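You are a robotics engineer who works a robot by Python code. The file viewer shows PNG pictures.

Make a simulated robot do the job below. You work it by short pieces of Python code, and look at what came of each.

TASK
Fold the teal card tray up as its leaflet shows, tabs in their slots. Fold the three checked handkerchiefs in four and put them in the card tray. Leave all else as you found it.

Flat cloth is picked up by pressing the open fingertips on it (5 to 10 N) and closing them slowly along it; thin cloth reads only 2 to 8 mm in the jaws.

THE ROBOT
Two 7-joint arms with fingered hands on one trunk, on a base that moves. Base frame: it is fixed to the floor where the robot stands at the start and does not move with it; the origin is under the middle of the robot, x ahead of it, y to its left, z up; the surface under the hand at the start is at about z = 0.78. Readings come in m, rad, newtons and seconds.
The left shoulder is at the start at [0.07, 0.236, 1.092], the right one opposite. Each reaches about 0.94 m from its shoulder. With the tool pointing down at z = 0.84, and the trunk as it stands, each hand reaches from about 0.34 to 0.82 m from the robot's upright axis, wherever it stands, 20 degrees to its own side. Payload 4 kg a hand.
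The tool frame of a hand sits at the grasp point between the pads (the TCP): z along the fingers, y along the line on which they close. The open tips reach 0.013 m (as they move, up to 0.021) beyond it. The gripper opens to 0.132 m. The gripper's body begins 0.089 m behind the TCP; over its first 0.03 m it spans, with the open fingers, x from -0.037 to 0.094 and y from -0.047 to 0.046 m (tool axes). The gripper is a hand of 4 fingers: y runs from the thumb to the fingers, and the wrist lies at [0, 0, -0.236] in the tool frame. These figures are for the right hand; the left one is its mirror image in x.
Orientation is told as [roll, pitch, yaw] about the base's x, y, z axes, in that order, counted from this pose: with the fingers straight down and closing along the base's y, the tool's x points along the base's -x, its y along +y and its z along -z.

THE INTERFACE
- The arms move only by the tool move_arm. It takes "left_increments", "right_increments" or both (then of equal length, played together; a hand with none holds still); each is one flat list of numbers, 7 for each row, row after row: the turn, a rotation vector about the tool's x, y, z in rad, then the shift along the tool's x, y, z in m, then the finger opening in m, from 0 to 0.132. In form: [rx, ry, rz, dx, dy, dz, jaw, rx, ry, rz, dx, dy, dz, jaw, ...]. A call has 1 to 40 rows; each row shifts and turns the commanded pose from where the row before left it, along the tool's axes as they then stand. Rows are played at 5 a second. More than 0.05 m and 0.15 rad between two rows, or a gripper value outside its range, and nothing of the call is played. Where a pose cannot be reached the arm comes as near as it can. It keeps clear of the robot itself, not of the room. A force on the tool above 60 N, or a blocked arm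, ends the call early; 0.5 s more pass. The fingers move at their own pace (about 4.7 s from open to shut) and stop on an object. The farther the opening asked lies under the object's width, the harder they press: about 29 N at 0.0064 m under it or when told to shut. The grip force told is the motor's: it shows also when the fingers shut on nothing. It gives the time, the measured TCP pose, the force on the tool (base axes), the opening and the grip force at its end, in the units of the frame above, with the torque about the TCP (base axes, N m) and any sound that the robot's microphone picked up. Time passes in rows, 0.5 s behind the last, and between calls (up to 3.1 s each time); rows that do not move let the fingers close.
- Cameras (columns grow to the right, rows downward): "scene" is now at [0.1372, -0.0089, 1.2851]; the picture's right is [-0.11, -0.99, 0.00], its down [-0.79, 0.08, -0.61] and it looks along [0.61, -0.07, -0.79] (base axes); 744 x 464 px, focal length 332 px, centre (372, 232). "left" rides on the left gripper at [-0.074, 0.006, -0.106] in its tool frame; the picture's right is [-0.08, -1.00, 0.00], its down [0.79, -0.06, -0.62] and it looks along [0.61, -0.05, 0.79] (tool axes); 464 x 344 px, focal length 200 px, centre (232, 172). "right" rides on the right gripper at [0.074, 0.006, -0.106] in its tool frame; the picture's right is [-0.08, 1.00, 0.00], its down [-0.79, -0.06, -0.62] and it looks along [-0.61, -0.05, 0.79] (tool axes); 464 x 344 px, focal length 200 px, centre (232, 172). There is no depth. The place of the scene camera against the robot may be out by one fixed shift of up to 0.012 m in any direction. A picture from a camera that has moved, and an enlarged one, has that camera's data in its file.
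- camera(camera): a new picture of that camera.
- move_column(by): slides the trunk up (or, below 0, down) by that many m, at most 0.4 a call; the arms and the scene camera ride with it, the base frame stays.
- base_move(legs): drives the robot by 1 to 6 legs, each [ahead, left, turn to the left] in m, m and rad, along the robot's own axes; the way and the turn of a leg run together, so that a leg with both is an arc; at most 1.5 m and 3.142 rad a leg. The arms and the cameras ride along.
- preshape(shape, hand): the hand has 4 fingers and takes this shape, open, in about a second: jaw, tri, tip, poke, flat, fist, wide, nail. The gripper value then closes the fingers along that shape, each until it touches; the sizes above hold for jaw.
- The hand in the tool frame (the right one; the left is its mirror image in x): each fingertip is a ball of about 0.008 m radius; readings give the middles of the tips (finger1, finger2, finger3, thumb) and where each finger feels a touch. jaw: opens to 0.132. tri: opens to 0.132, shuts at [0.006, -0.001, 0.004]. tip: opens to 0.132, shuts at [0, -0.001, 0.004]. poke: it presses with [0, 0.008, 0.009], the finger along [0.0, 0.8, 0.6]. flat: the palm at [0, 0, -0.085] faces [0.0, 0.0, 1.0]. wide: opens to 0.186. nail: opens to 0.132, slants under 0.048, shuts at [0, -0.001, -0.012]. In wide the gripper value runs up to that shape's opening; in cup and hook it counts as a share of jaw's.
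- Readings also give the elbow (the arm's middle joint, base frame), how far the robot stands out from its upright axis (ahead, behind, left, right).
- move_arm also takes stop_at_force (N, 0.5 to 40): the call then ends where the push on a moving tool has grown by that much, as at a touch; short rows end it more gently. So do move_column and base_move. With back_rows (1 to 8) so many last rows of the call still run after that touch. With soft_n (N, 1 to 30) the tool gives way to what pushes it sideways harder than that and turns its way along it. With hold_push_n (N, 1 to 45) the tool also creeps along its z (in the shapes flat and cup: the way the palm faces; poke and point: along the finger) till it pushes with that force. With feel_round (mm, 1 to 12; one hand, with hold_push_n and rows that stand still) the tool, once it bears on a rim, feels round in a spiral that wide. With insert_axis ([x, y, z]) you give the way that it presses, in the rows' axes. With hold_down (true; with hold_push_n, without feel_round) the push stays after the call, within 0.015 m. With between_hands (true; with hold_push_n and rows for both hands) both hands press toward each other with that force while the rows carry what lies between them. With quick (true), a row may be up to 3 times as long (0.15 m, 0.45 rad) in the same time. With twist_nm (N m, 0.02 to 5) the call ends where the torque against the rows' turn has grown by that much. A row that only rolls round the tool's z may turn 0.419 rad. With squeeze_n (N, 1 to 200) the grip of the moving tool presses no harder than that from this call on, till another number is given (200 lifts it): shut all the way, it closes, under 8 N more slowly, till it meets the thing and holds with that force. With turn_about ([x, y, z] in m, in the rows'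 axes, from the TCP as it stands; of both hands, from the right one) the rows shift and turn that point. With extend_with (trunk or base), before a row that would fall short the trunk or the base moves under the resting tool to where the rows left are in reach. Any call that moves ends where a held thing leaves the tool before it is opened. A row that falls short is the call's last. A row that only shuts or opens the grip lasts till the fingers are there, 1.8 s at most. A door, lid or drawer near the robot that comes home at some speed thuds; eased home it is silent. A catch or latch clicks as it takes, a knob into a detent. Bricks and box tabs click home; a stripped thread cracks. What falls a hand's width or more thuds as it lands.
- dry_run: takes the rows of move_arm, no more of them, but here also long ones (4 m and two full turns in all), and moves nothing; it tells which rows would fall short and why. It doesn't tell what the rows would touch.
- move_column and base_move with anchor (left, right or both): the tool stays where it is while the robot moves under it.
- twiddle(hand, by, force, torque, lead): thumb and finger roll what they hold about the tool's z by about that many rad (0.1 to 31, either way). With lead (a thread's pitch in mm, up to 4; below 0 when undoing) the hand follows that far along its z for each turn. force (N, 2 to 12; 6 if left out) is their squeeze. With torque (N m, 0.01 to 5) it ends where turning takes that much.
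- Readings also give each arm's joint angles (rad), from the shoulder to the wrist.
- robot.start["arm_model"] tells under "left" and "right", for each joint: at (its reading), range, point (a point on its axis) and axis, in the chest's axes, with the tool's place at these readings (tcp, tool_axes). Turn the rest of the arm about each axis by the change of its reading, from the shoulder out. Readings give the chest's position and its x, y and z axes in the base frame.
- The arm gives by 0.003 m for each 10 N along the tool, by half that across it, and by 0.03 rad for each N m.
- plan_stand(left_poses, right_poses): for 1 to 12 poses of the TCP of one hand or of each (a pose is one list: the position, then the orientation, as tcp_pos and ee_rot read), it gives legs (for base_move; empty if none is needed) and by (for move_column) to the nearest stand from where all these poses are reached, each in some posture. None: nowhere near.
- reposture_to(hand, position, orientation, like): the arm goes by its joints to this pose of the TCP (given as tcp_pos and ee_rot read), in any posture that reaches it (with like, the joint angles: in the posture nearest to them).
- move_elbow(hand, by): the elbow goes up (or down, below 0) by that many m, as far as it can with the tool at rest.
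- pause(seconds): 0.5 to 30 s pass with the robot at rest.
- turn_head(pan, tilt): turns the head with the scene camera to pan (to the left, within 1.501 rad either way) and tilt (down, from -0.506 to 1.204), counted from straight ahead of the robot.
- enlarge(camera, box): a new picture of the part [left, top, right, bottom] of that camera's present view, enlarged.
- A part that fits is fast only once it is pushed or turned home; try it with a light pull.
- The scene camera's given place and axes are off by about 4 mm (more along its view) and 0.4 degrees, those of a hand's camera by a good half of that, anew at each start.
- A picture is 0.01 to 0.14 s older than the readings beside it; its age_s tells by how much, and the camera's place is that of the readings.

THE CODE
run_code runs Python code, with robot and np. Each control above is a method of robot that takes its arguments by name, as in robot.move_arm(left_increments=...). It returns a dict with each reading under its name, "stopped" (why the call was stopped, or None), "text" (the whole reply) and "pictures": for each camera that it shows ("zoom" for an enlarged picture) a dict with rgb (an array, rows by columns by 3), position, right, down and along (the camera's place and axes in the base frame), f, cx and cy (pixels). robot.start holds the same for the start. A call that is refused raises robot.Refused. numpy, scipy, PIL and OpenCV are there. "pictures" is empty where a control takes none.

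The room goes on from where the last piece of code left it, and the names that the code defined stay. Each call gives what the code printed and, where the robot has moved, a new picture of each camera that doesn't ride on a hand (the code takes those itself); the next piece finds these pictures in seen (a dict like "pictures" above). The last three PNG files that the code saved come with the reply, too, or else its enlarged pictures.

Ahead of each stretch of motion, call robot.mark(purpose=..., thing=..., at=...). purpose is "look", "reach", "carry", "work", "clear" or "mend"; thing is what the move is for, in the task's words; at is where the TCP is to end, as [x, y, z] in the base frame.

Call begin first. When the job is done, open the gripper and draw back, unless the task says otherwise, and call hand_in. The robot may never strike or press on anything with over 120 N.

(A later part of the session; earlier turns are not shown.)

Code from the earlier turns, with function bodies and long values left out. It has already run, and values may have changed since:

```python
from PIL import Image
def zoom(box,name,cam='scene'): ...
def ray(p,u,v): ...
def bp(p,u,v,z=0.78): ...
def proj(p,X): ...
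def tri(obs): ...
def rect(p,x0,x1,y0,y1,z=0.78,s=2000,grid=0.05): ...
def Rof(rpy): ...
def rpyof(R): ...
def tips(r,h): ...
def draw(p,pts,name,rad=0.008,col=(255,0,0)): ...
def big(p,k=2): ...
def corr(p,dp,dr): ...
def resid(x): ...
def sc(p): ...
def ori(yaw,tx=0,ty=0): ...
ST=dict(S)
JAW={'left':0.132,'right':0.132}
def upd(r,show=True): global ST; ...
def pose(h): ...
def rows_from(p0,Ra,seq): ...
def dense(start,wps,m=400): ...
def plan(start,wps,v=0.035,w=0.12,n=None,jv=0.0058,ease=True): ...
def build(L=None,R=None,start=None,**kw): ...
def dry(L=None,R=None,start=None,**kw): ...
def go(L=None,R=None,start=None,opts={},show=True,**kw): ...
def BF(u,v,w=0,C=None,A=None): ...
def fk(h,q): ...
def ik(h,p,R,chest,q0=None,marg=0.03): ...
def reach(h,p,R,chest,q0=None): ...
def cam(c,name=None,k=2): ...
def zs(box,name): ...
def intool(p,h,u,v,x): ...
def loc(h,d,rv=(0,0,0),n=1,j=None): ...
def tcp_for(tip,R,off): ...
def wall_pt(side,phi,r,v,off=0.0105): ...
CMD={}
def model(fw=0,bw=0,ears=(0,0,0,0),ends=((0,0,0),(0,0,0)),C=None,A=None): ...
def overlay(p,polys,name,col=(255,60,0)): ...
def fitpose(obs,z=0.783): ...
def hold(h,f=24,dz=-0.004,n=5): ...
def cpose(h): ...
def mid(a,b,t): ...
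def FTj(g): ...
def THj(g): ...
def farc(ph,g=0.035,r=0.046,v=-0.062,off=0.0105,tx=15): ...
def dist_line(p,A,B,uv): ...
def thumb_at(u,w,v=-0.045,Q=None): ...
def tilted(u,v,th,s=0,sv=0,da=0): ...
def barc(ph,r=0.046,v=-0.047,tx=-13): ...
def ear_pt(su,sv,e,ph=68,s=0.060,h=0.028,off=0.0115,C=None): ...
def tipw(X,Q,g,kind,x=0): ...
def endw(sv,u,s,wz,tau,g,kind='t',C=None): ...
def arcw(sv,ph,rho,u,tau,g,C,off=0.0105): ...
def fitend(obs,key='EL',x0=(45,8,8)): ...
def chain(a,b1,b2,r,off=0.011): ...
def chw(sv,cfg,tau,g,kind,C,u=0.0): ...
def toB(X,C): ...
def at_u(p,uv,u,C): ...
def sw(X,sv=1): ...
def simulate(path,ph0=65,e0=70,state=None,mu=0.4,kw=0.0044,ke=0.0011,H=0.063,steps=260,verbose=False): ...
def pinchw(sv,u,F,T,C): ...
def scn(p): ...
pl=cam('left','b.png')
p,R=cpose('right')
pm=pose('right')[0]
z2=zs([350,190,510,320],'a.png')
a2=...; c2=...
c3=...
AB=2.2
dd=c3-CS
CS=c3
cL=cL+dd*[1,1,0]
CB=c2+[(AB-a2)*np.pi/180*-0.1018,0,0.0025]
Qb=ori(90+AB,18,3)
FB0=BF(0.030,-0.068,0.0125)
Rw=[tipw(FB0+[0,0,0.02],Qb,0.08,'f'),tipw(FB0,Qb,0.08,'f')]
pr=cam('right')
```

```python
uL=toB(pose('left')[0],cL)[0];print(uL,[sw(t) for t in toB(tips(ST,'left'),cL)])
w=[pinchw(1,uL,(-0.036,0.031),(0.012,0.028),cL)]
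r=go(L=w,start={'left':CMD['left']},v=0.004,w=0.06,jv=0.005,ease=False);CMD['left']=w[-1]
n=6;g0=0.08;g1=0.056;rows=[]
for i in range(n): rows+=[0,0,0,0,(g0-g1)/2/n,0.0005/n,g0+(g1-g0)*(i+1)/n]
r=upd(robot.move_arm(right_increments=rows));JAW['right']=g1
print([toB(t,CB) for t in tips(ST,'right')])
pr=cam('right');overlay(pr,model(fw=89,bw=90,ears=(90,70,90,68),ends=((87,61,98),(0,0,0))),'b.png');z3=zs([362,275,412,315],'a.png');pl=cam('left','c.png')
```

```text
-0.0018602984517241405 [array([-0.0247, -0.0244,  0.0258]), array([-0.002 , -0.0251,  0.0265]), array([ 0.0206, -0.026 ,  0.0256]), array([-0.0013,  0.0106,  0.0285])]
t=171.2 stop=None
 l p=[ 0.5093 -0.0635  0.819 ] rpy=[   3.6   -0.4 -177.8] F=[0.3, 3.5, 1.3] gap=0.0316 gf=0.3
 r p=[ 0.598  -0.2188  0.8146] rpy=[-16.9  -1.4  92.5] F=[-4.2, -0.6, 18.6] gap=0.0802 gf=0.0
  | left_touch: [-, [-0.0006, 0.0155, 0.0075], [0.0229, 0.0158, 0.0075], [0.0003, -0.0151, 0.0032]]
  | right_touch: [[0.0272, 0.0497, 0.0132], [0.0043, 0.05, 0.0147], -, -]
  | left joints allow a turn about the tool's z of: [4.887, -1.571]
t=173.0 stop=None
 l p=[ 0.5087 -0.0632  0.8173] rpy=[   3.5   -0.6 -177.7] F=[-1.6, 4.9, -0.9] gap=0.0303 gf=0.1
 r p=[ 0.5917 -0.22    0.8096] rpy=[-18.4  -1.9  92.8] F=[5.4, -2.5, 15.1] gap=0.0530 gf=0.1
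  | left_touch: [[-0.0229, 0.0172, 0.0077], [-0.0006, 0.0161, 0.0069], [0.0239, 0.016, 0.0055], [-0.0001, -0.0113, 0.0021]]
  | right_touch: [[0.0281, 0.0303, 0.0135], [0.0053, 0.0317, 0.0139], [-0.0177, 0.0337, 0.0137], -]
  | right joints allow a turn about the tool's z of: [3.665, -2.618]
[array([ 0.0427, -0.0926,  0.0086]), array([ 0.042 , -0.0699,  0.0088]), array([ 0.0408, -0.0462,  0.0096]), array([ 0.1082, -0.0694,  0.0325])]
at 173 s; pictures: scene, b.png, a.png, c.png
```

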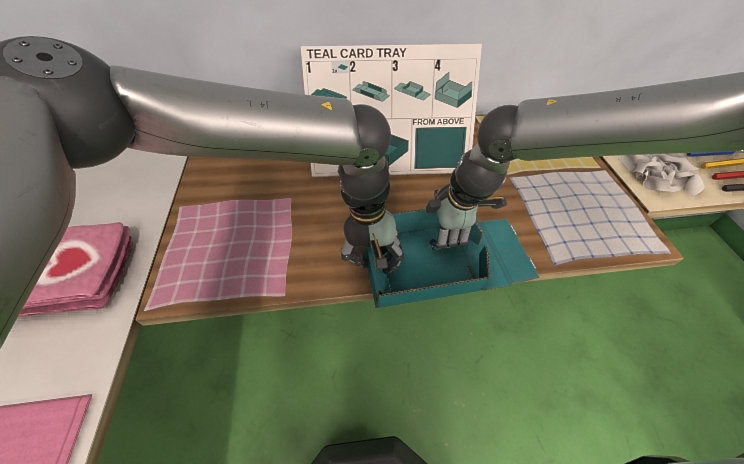

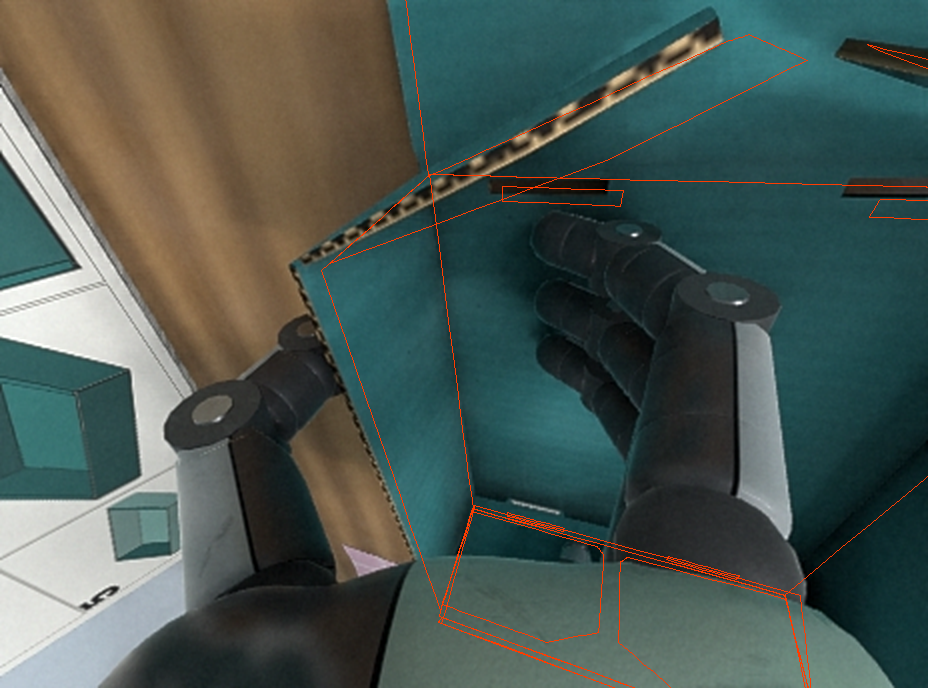

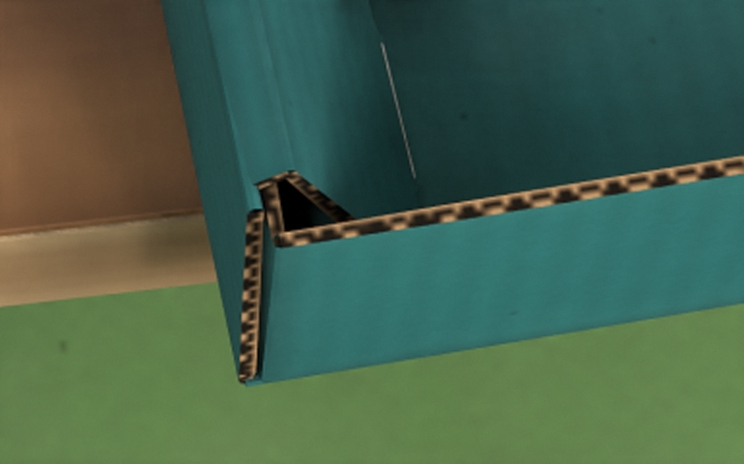

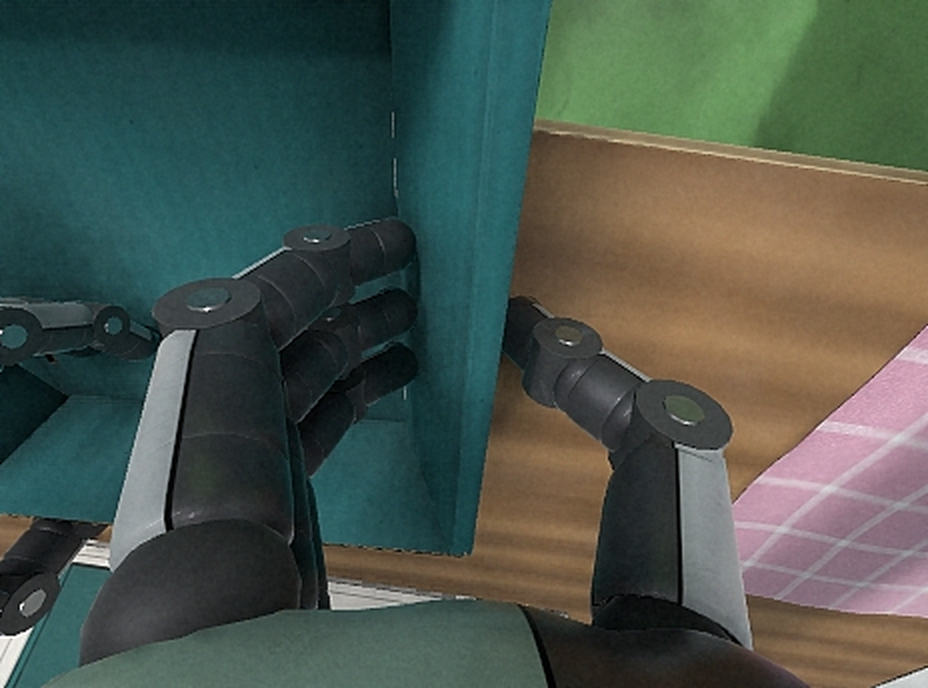

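```python
n=3;g0=0.056;g1=0.044;rows=[]
for i in range(n): rows+=[0,0,0,0,0.003/n,0,g0+(g1-g0)*(i+1)/n]
r=upd(robot.move_arm(right_increments=rows));JAW['right']=g1
print([toB(t,CB) for t in tips(ST,'right')])
pr=cam('right','b.png');z3=zs([362,275,412,315],'a.png');pl=cam('left','c.png')
```

```text
t=174.3 stop=None
 l p=[ 0.5084 -0.0649  0.8179] rpy=[   3.6   -0.6 -177.9] F=[-1.8, 2.3, -0.5] gap=0.0295 gf=0.1
 r p=[ 0.5861 -0.2212  0.8024] rpy=[-18.2  -2.2  92.6] F=[1.5, -2.5, 3.2] gap=0.0262 gf=4.6
  | left_touch: [-, [0.0008, 0.0147, 0.0057], [0.0236, 0.018, 0.0051], [-0.0015, -0.0076, 0.0006]]
  | right_touch: [[0.0282, 0.0121, 0.0122], [0.005, 0.013, 0.012], [-0.0178, 0.0146, 0.0115], [-0.0012, -0.0082, -0.0028]]
  | right joints allow a turn about the tool's z of: [3.665, -2.618]
[array([ 0.0532, -0.0938,  0.0093]), array([ 0.0526, -0.0708,  0.0087]), array([ 0.0495, -0.0468,  0.0092]), array([ 0.0802, -0.0707,  0.0214])]
at 174 s; pictures: scene, b.png, a.png, c.png
```

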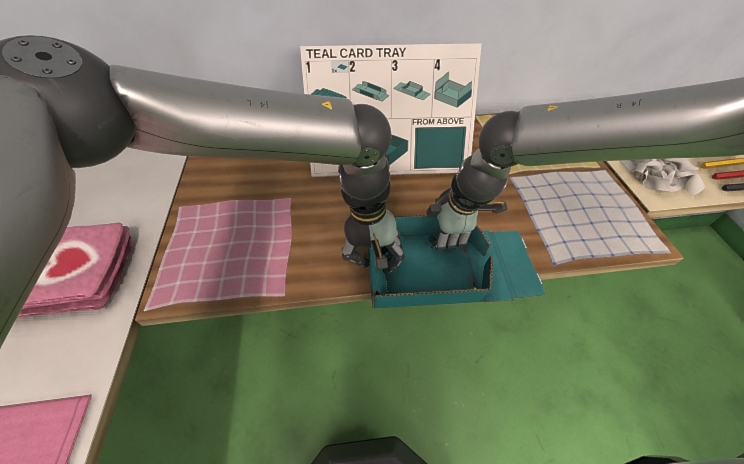

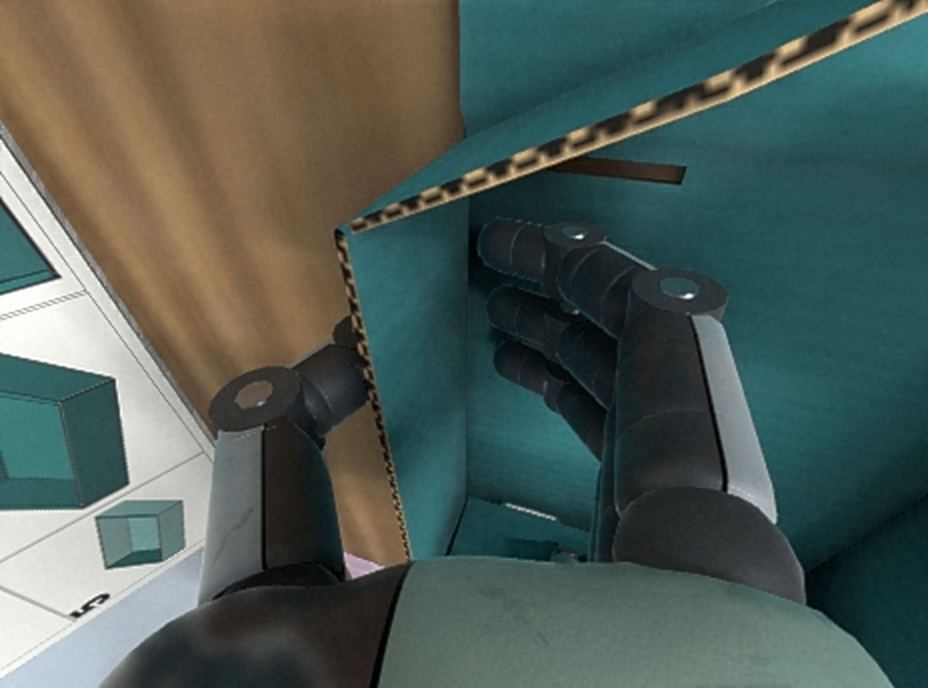

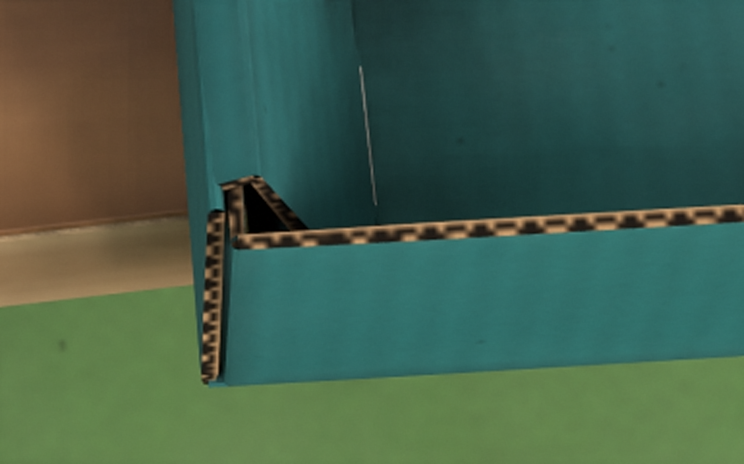

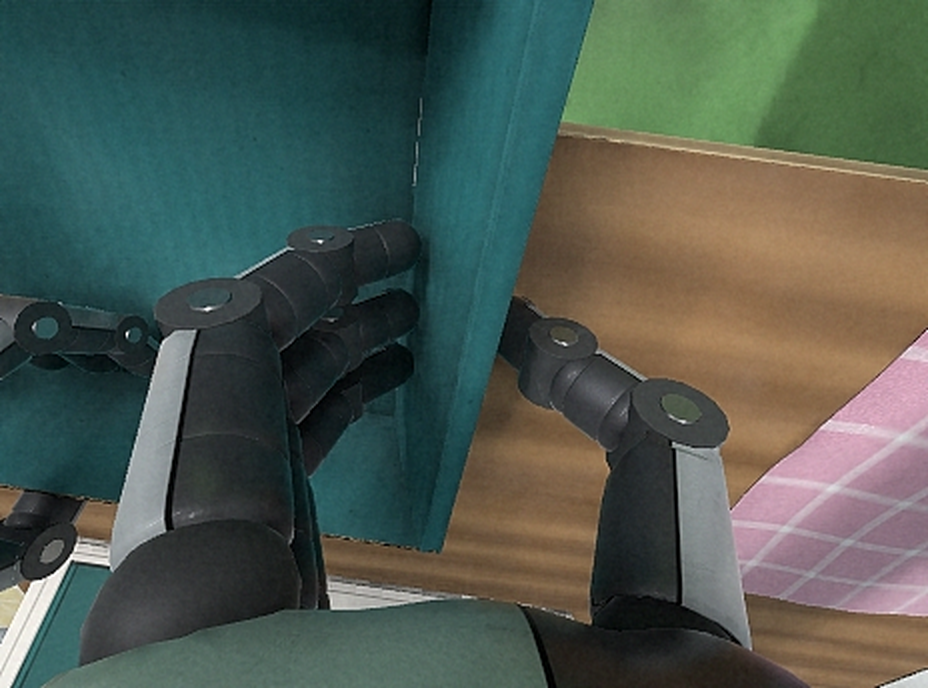

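```python
z2=zs([350,190,560,330],'a.png')
Image.fromarray(rect(z2,0.38,0.66,-0.43,0.0,z=0.783,s=2400)).save('b.png')
print(bp(pr,684,175,0.7855),bp(pr,560,163,0.7855),bp(pr,468,200,0.7855),bp(pr,468,495,0.7855))
```

```text
[ 0.5317 -0.2641  0.7855] [ 0.5622 -0.2655  0.7855] [ 0.5884 -0.2535  0.7855] [ 0.5962 -0.0729  0.7855]
at 174 s; pictures: a.png, b.png
```

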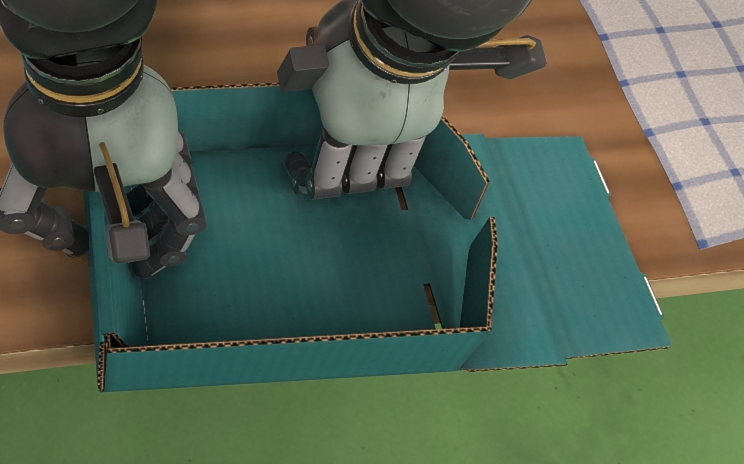

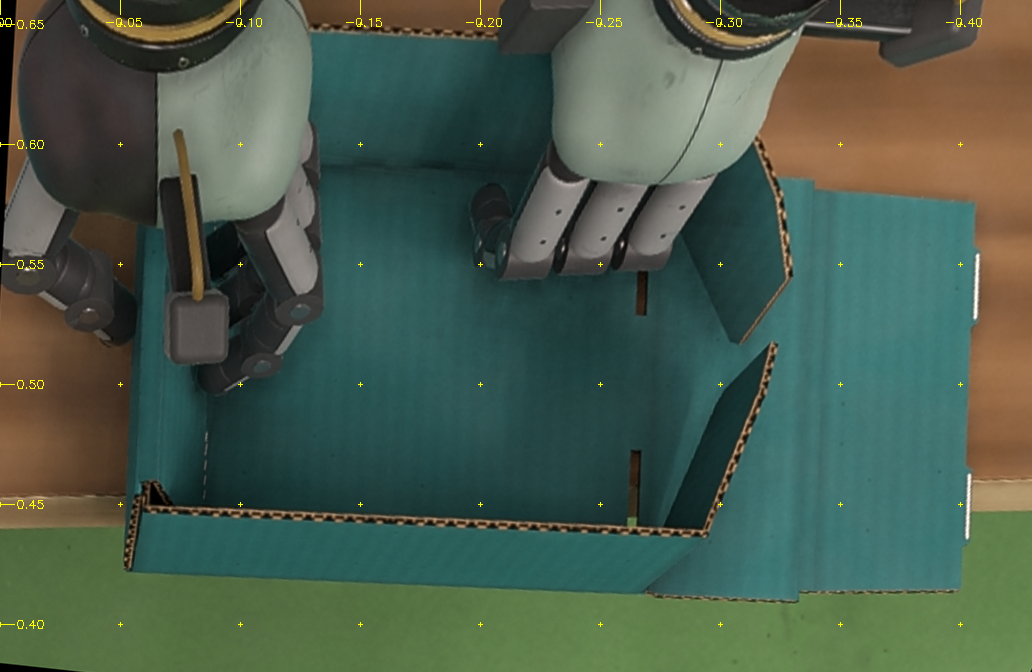

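```python
AB=-2.5;CS=np.array([0.505,-0.164,0.783]);cL=np.array([0.505,-0.167,0.7845]);CB=np.array([0.5072,-0.1625,0.7855])
print([sw(t) for t in toB(tips(ST,'left'),cL)])
uL=toB(pose('left')[0],cL)[0]
robot.mark(purpose='work',thing='tabs of the left end wall of the teal card tray',at=[float(v) for v in pinchw(1,uL,(-0.016,0.024),(0.012,0.024),cL)[0]])
w=[pinchw(1,uL,(-0.028,0.028),(0.0135,0.027),cL),pinchw(1,uL,(-0.014,0.023),(0.012,0.023),cL)]
r=go(L=w,start={'left':CMD['left']},v=0.003,w=0.04,jv=0.003,ease=False);CMD['left']=w[-1]
print([sw(t) for t in toB(tips(ST,'left'),cL)])
pr=cam('right','b.png');z3=zs([362,275,412,315],'a.png');pl=cam('left','c.png')
```

```text
[array([-0.0219, -0.0282,  0.0308]), array([ 0.001 , -0.0267,  0.0307]), array([ 0.0247, -0.0275,  0.0308]), array([-0.0025,  0.0111,  0.0312])]
t=175.8 stop=stopped in row 3 (right hand): the held thing left the tool; the commanded pose is now the measured one
 l p=[ 0.5069 -0.0652  0.8161] rpy=[  1.4  -0.4 178.6] F=[-1.0, 3.2, 1.0] gap=0.0181 gf=11.1
 r p=[ 0.5907 -0.22    0.8111] rpy=[-18.6  -2.1  92.7] F=[3.4, -1.0, 8.4] gap=0.0487 gf=0.0
  | left_touch: [[-0.0228, 0.0104, 0.005], [-0.0005, 0.0104, 0.0054], [0.0237, 0.0112, 0.006], [0.0, -0.0044, 0.0018]]
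  | right_touch: [[0.0282, 0.0337, 0.0138], [0.0047, 0.0347, 0.014], [-0.0178, 0.036, 0.0153], -]
  | left joints allow a turn about the tool's z of: [4.887, -1.571]
  | stopped in row 3 (right hand): the held thing left the tool; the commanded pose is now the measured one
[array([-0.0245, -0.0217,  0.0273]), array([-0.0026, -0.0215,  0.0278]), array([ 0.0209, -0.0233,  0.0275]), array([-0.0026,  0.0069,  0.029 ])]
at 176 s; pictures: scene, b.png, a.png, c.png
```

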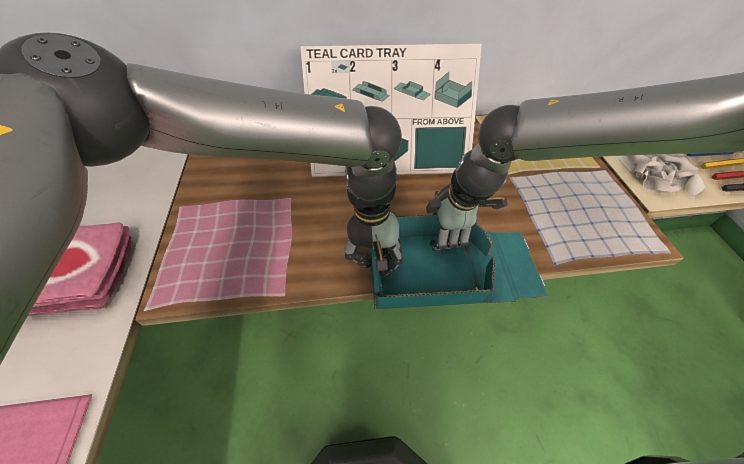

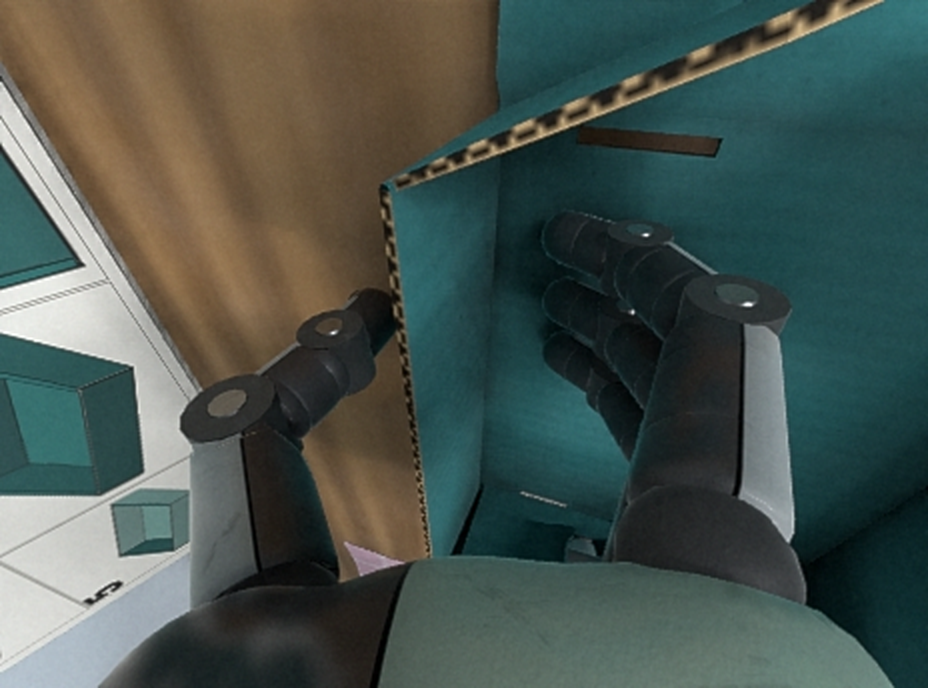

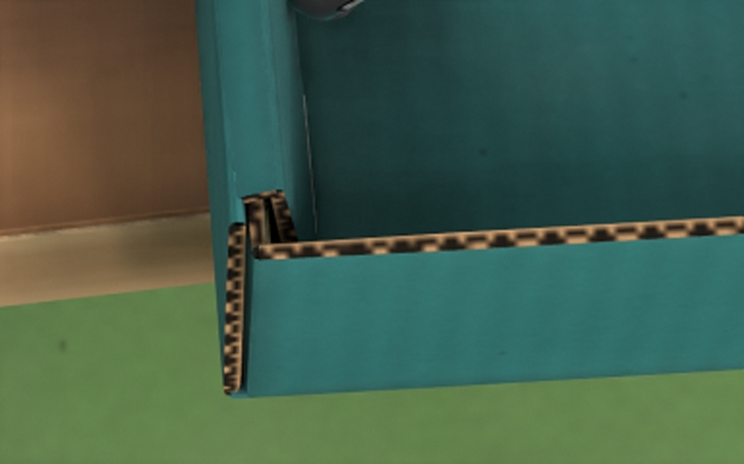

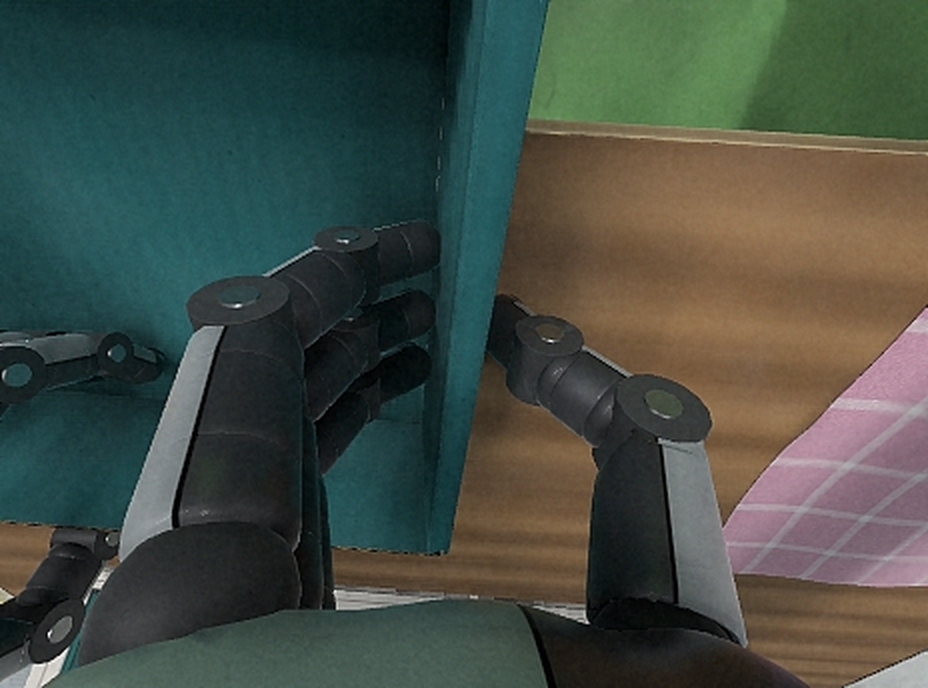

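```python
rows=loc('left',[0,0.002,-0.002],n=2,j=0.011)+loc('left',[0,0,-0.001],n=3,j=0.004)
r=upd(robot.move_arm(left_increments=rows));print(r['text'][-600:])
print([sw(t) for t in toB(tips(ST,'left'),cL)])
zr=zoom([210,200,330,290],'b.png','right');z3=zs([362,275,412,315],'a.png');pl=cam('left','c.png')
```

```text
t=177.5 stop=None
 l p=[ 0.507  -0.063   0.8137] rpy=[  1.5  -0.3 178.6] F=[-0.5, 3.9, 2.2] gap=0.0148 gf=28.7
 r p=[ 0.5878 -0.2203  0.8099] rpy=[-18.2  -1.8  92.6] F=[-2.4, -1.5, 8.8] gap=0.0438 gf=0.0
  | left_touch: [[-0.0229, 0.007, 0.0039], [0.0004, 0.0085, 0.0035], [0.0235, 0.0077, 0.0038], [0.0006, -0.0017, -0.0005]]
  | right_touch: [[0.0279, 0.0315, 0.0143], -, -, -]
  | left joints allow a turn about the tool's z of: [4.887, -1.571]
0234, 0.0314, 0.0044], [0.0005, 0.0301, 0.0063], [-0.023, 0.0306, 0.0066], [-0.0006, -0.0309, 0.0025]]
right_touch: [[0.0279, 0.0315, 0.0143], -, -, -]
right_joint angles: [1.785, 0.717, -2.145, 1.822, -0.92, -0.206, -0.557]
right_elbow: [0.346, -0.444, 1.235]
left joints allow a turn about the tool's z of: [4.887, -1.571]
trunk travel left (down, up): [-0.671, 0.269]
robot x, y, heading: [0.0006, 0.001, 0.0]
stands out: [0.64, 0.29, 0.3, 0.53]
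chest position: [0.0033, -0.0006, 1.1918]
chest axes: [[1.0, 0.0, -0.0028], [0.0, 1.0, 0.0005], [0.0028, -0.0005, 1.0]]
head pan, tilt: [-0.106, 0.908]
[array([-0.025 , -0.0172,  0.0261]), array([-0.002 , -0.0159,  0.0254]), array([ 0.0205, -0.0173,  0.0265]), array([-0.0028,  0.0053,  0.0285])]
at 178 s; pictures: scene, b.png, a.png, c.png
```

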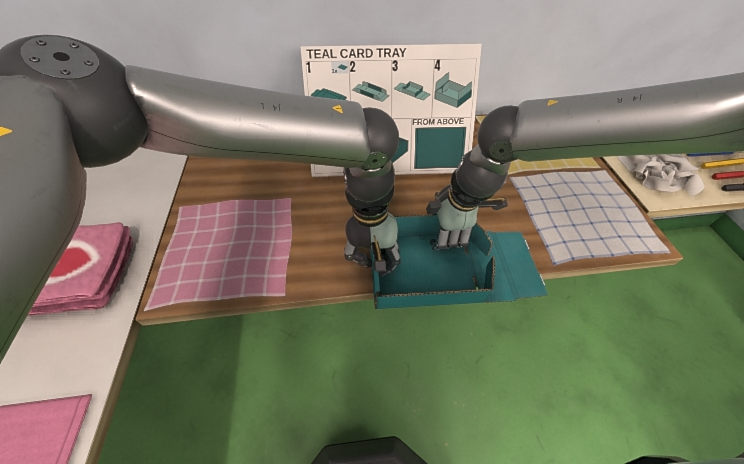

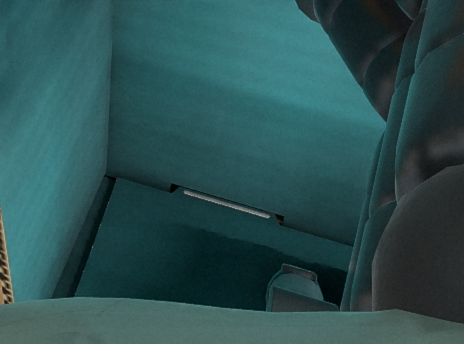

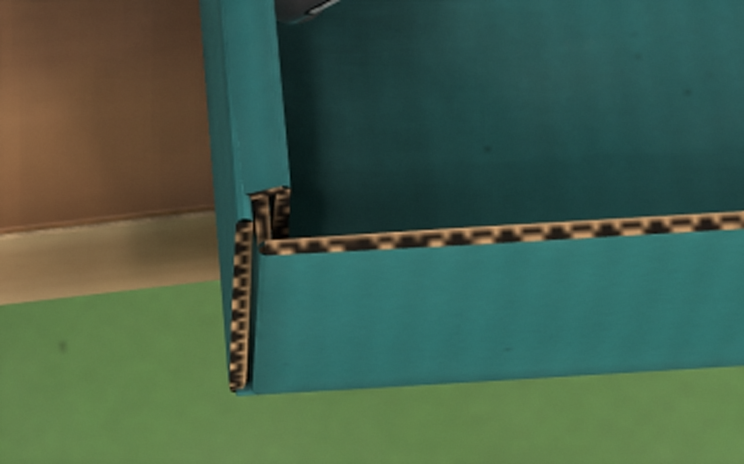

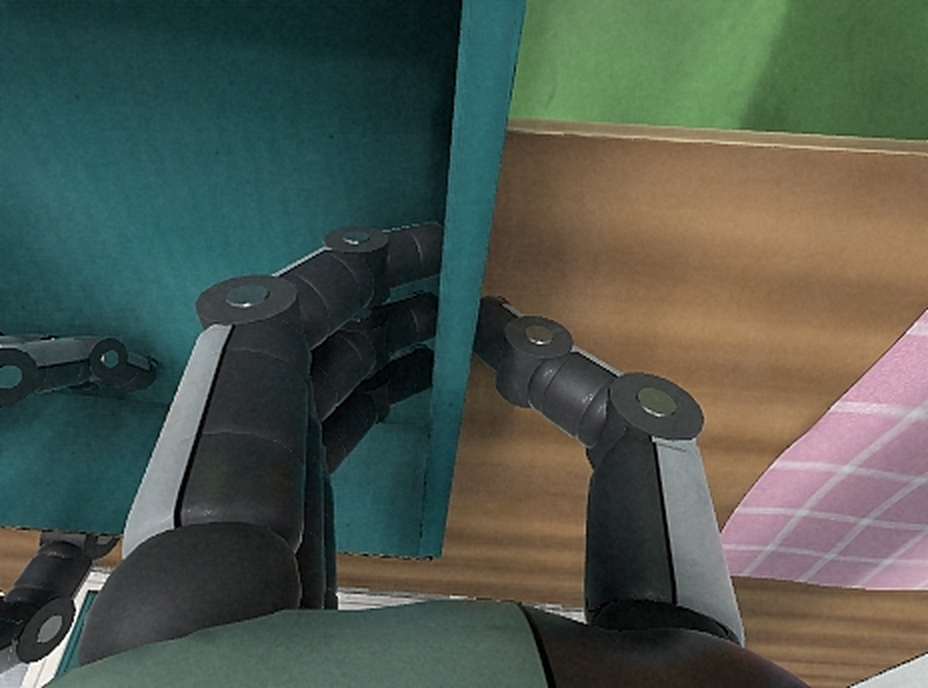

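```python
print([k for k in r.keys()])
r=upd(robot.move_arm(left_increments=loc('left',[0,0,0],n=8,j=0.004),hold_push_n=20));print(r['text'][:700])
print([sw(t) for t in toB(tips(ST,'left'),cL)])
zr=zoom([230,225,310,280],'b.png','right');z3=zs([362,275,412,315],'a.png')
```

```text
['stopped', 'text', 'time', 'left_tcp_pos', 'left_ee_rot', 'left_force', 'left_torque', 'left_finger_gap', 'left_finger_force', 'left_shape', 'left_fingertips', 'left_touch', 'left_joint angles', 'left_elbow', 'right_tcp_pos', 'right_ee_rot', 'right_force', 'right_torque', 'right_finger_gap', 'right_finger_force', 'right_shape', 'right_fingertips', 'right_touch', 'right_joint angles', 'right_elbow', "left joints allow a turn about the tool's z of", 'trunk travel left (down, up)', 'robot x, y, heading', 'stands out', 'chest position', 'chest axes', 'head pan, tilt', 'pictures']
t=179.3 stop=None
 l p=[ 0.5074 -0.0631  0.8125] rpy=[  1.7  -0.2 178.6] F=[-2.2, 6.5, 20.2] gap=0.0152 gf=28.9
 r p=[ 0.5869 -0.2205  0.81  ] rpy=[-18.3  -1.7  92.6] F=[-2.0, -2.5, 7.1] gap=0.0434 gf=0.0
  | left_touch: [[-0.0239, 0.0067, 0.0037], [0.0003, 0.007, 0.0032], [0.023, 0.0083, 0.0035], [0.0005, -0.0018, -0.0005]]
  | right_touch: [[0.0281, 0.0298, 0.0137], -, -, -]
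  | left joints allow a turn about the tool's z of: [4.887, -1.571]
time: 179.3
left_tcp_pos: [0.5074, -0.0631, 0.8125]
left_ee_rot: [0.03, -0.004, 3.117]
left_force: [-2.2, 6.5, 20.2]
left_mean force: [-1.73, 6.15, 17.43]
left_torque: [-0.02, 0.01, 0.01]
left_finger_gap: 0.0152
left_finger_force: 28.9
left_shape: jaw
left_fingertips: [[-0.0233, 0.0123, 0.0031], [0.0003, 0.0128, 0.0041], [0.0228, 0.0147, 0.003], [-0.0001, -0.0083, 0.0005]]
left_touch: [[-0.0239, 0.0067, 0.0037], [0.0003, 0.007, 0.0032], [0.023, 0.0083, 0.0035], [0.0005, -0.0018, -0.0005]]
left_joint angles: [1.726, -0.035, -2.011, 1.442, -1.115, 0.215, 1.468]
left_elbow: [0.4139, 0.1951, 1.233]
right_tcp_pos: [0.5869, -0.2205, 0.81]
right_ee_rot: [-0.32, -0.03, 1.616]
right_force: [-2.0, -2.
[array([-0.0252, -0.0159,  0.0254]), array([-0.0016, -0.016 ,  0.0243]), array([ 0.0209, -0.0174,  0.0254]), array([-0.0024,  0.0052,  0.0273])]
at 179 s; pictures: scene, b.png, a.png
```

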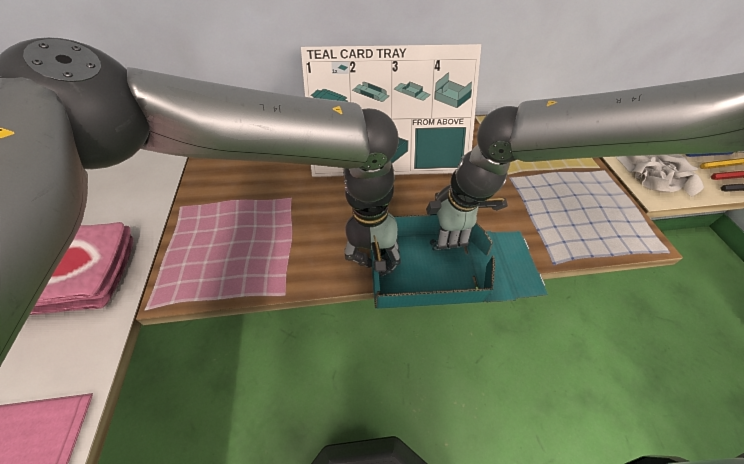

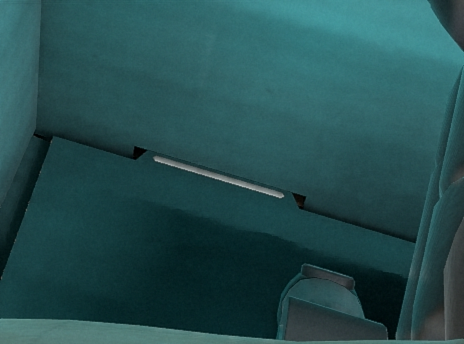

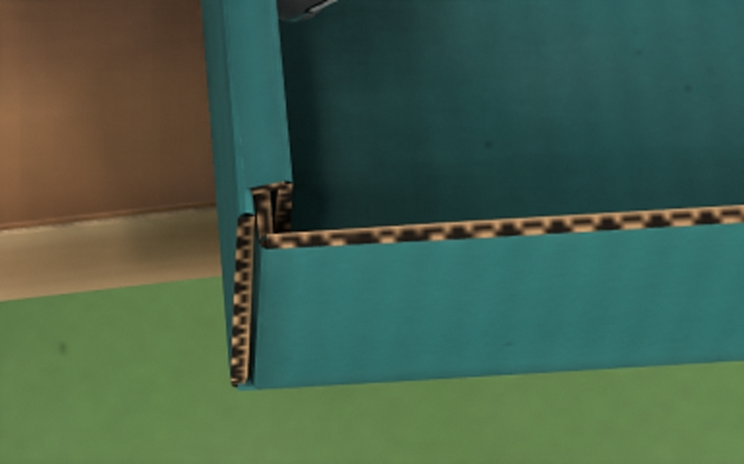

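```python
r=upd(robot.move_arm(left_increments=loc('left',[0,0.001,0],n=1,j=0.004)+loc('left',[0,0,0],n=3,j=0.004),squeeze_n=8));print([k for k in r.keys() if 'sound' in k])
print([sw(t) for t in toB(tips(ST,'left'),cL)])
zr=zoom([230,225,310,280],'b.png','right');z3=zs([362,275,412,315],'a.png')
```

```text
t=180.6 stop=None
 l p=[ 0.5073 -0.0631  0.8081] rpy=[  1.6  -0.3 178.6] F=[0.1, 2.4, 7.9] gap=0.0133 gf=8.3
 r p=[ 0.5875 -0.2208  0.8099] rpy=[-18.2  -1.8  92.6] F=[-2.3, -1.6, 7.8] gap=0.0436 gf=0.1
  | left_touch: [[-0.0228, 0.0066, 0.0043], [0.0001, 0.0064, 0.0041], [0.023, 0.0085, 0.0035], [0.0004, -0.0019, 0.0009]]
  | right_touch: [[0.0271, 0.0295, 0.0138], -, -, -]
  | left joints allow a turn about the tool's z of: [4.887, -1.571]
[]
[array([-0.0246, -0.0174,  0.0199]), array([-0.0018, -0.0175,  0.0204]), array([ 0.0208, -0.0188,  0.0196]), array([-0.0022,  0.0061,  0.0227])]
at 181 s; pictures: scene, b.png, a.png
```

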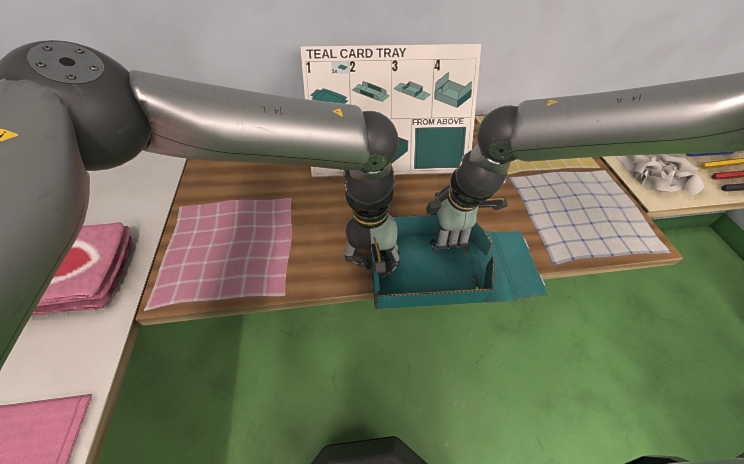

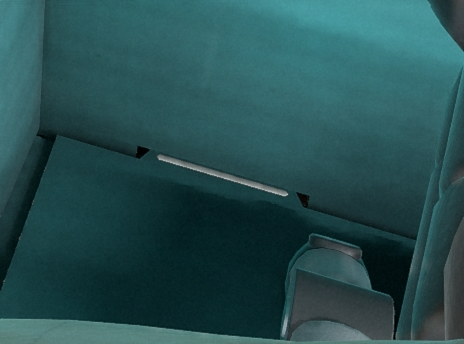

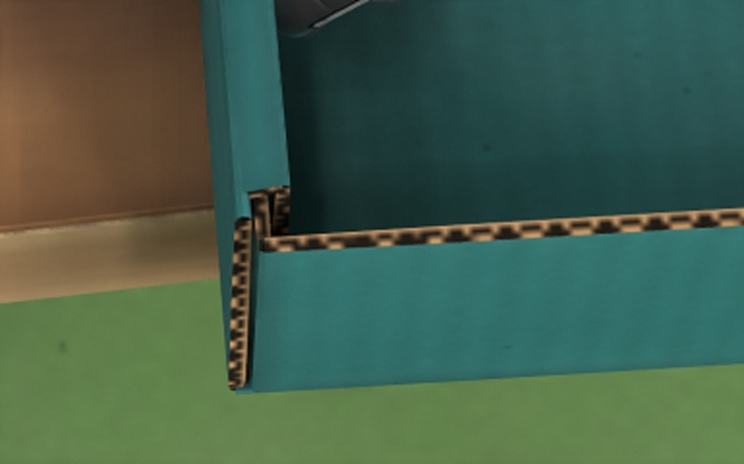

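```python
pl=cam('left');pr=cam('right')
# box pose from the pinch (left frame) and slots (right frame)
z2=zs([350,190,560,330],'a.png')
Image.fromarray(rect(z2,0.38,0.66,-0.43,0.0,z=0.783,s=2400)).save('a.png')
Image.fromarray(pr['rgb']).save('b.png')
p,R=cpose('left');print(p,pose('left')[0])
```

```text
[ 0.5073 -0.0636  0.8045] [ 0.5073 -0.0631  0.8081]
at 181 s; pictures: a.png, b.png
```

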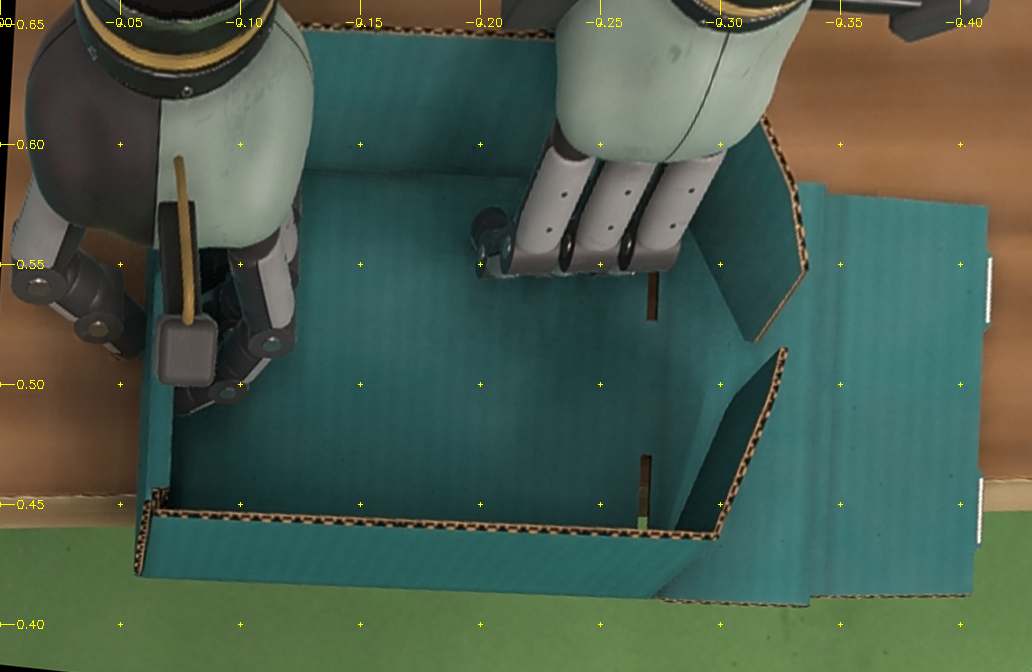

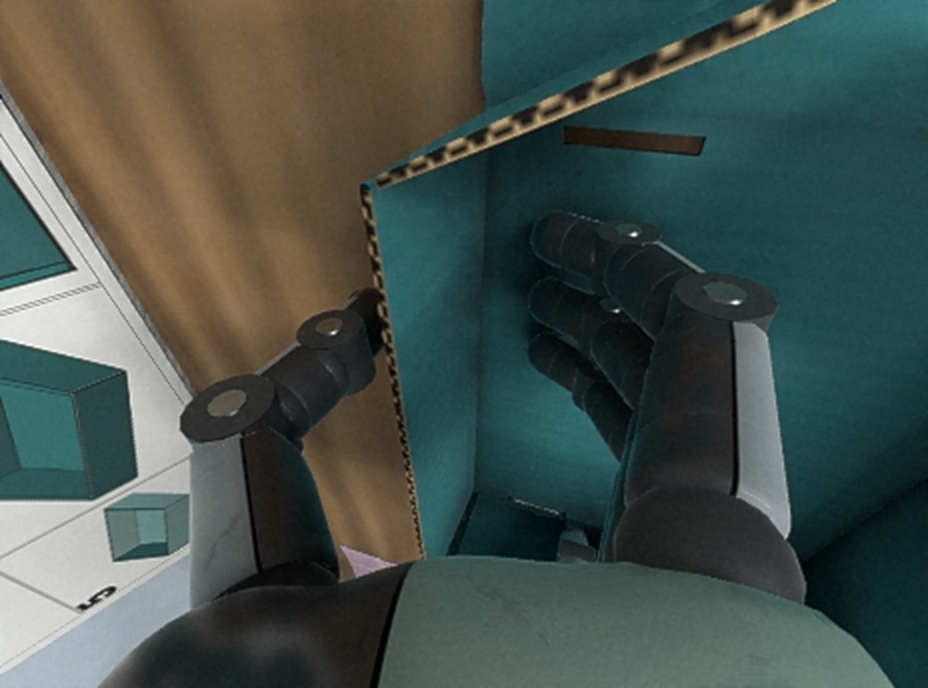

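```python
import inspect
print(pose('left')[0], pose('right')[0])
print(cpose('left')[0], cpose('right')[0])
print(JAW, CS, cL, CB, AB)
print(tips(ST,'left')); print(tips(ST,'right'))
p=cam('scene','s.png'); pl=cam('left','l.png'); pr=cam('right','r.png')
```

```text
[ 0.5073 -0.0631  0.8081] [ 0.5875 -0.2208  0.8099]
[ 0.5073 -0.0636  0.8045] [ 0.5886 -0.2204  0.8064]
{'left': 0.004, 'right': 0.044} [ 0.505 -0.164  0.783] [ 0.505  -0.167   0.7845] [ 0.5072 -0.1625  0.7855] -2.5
[[ 0.4843 -0.0765  0.8044]
 [ 0.5071 -0.0775  0.8049]
 [ 0.5297 -0.0798  0.8041]
 [ 0.5077 -0.0539  0.8072]]
[[ 0.5617 -0.2449  0.7952]
 [ 0.5609 -0.222   0.7945]
 [ 0.5595 -0.1985  0.7948]
 [ 0.6176 -0.2191  0.8172]]
at 181 s; pictures: s.png, l.png, r.png
```

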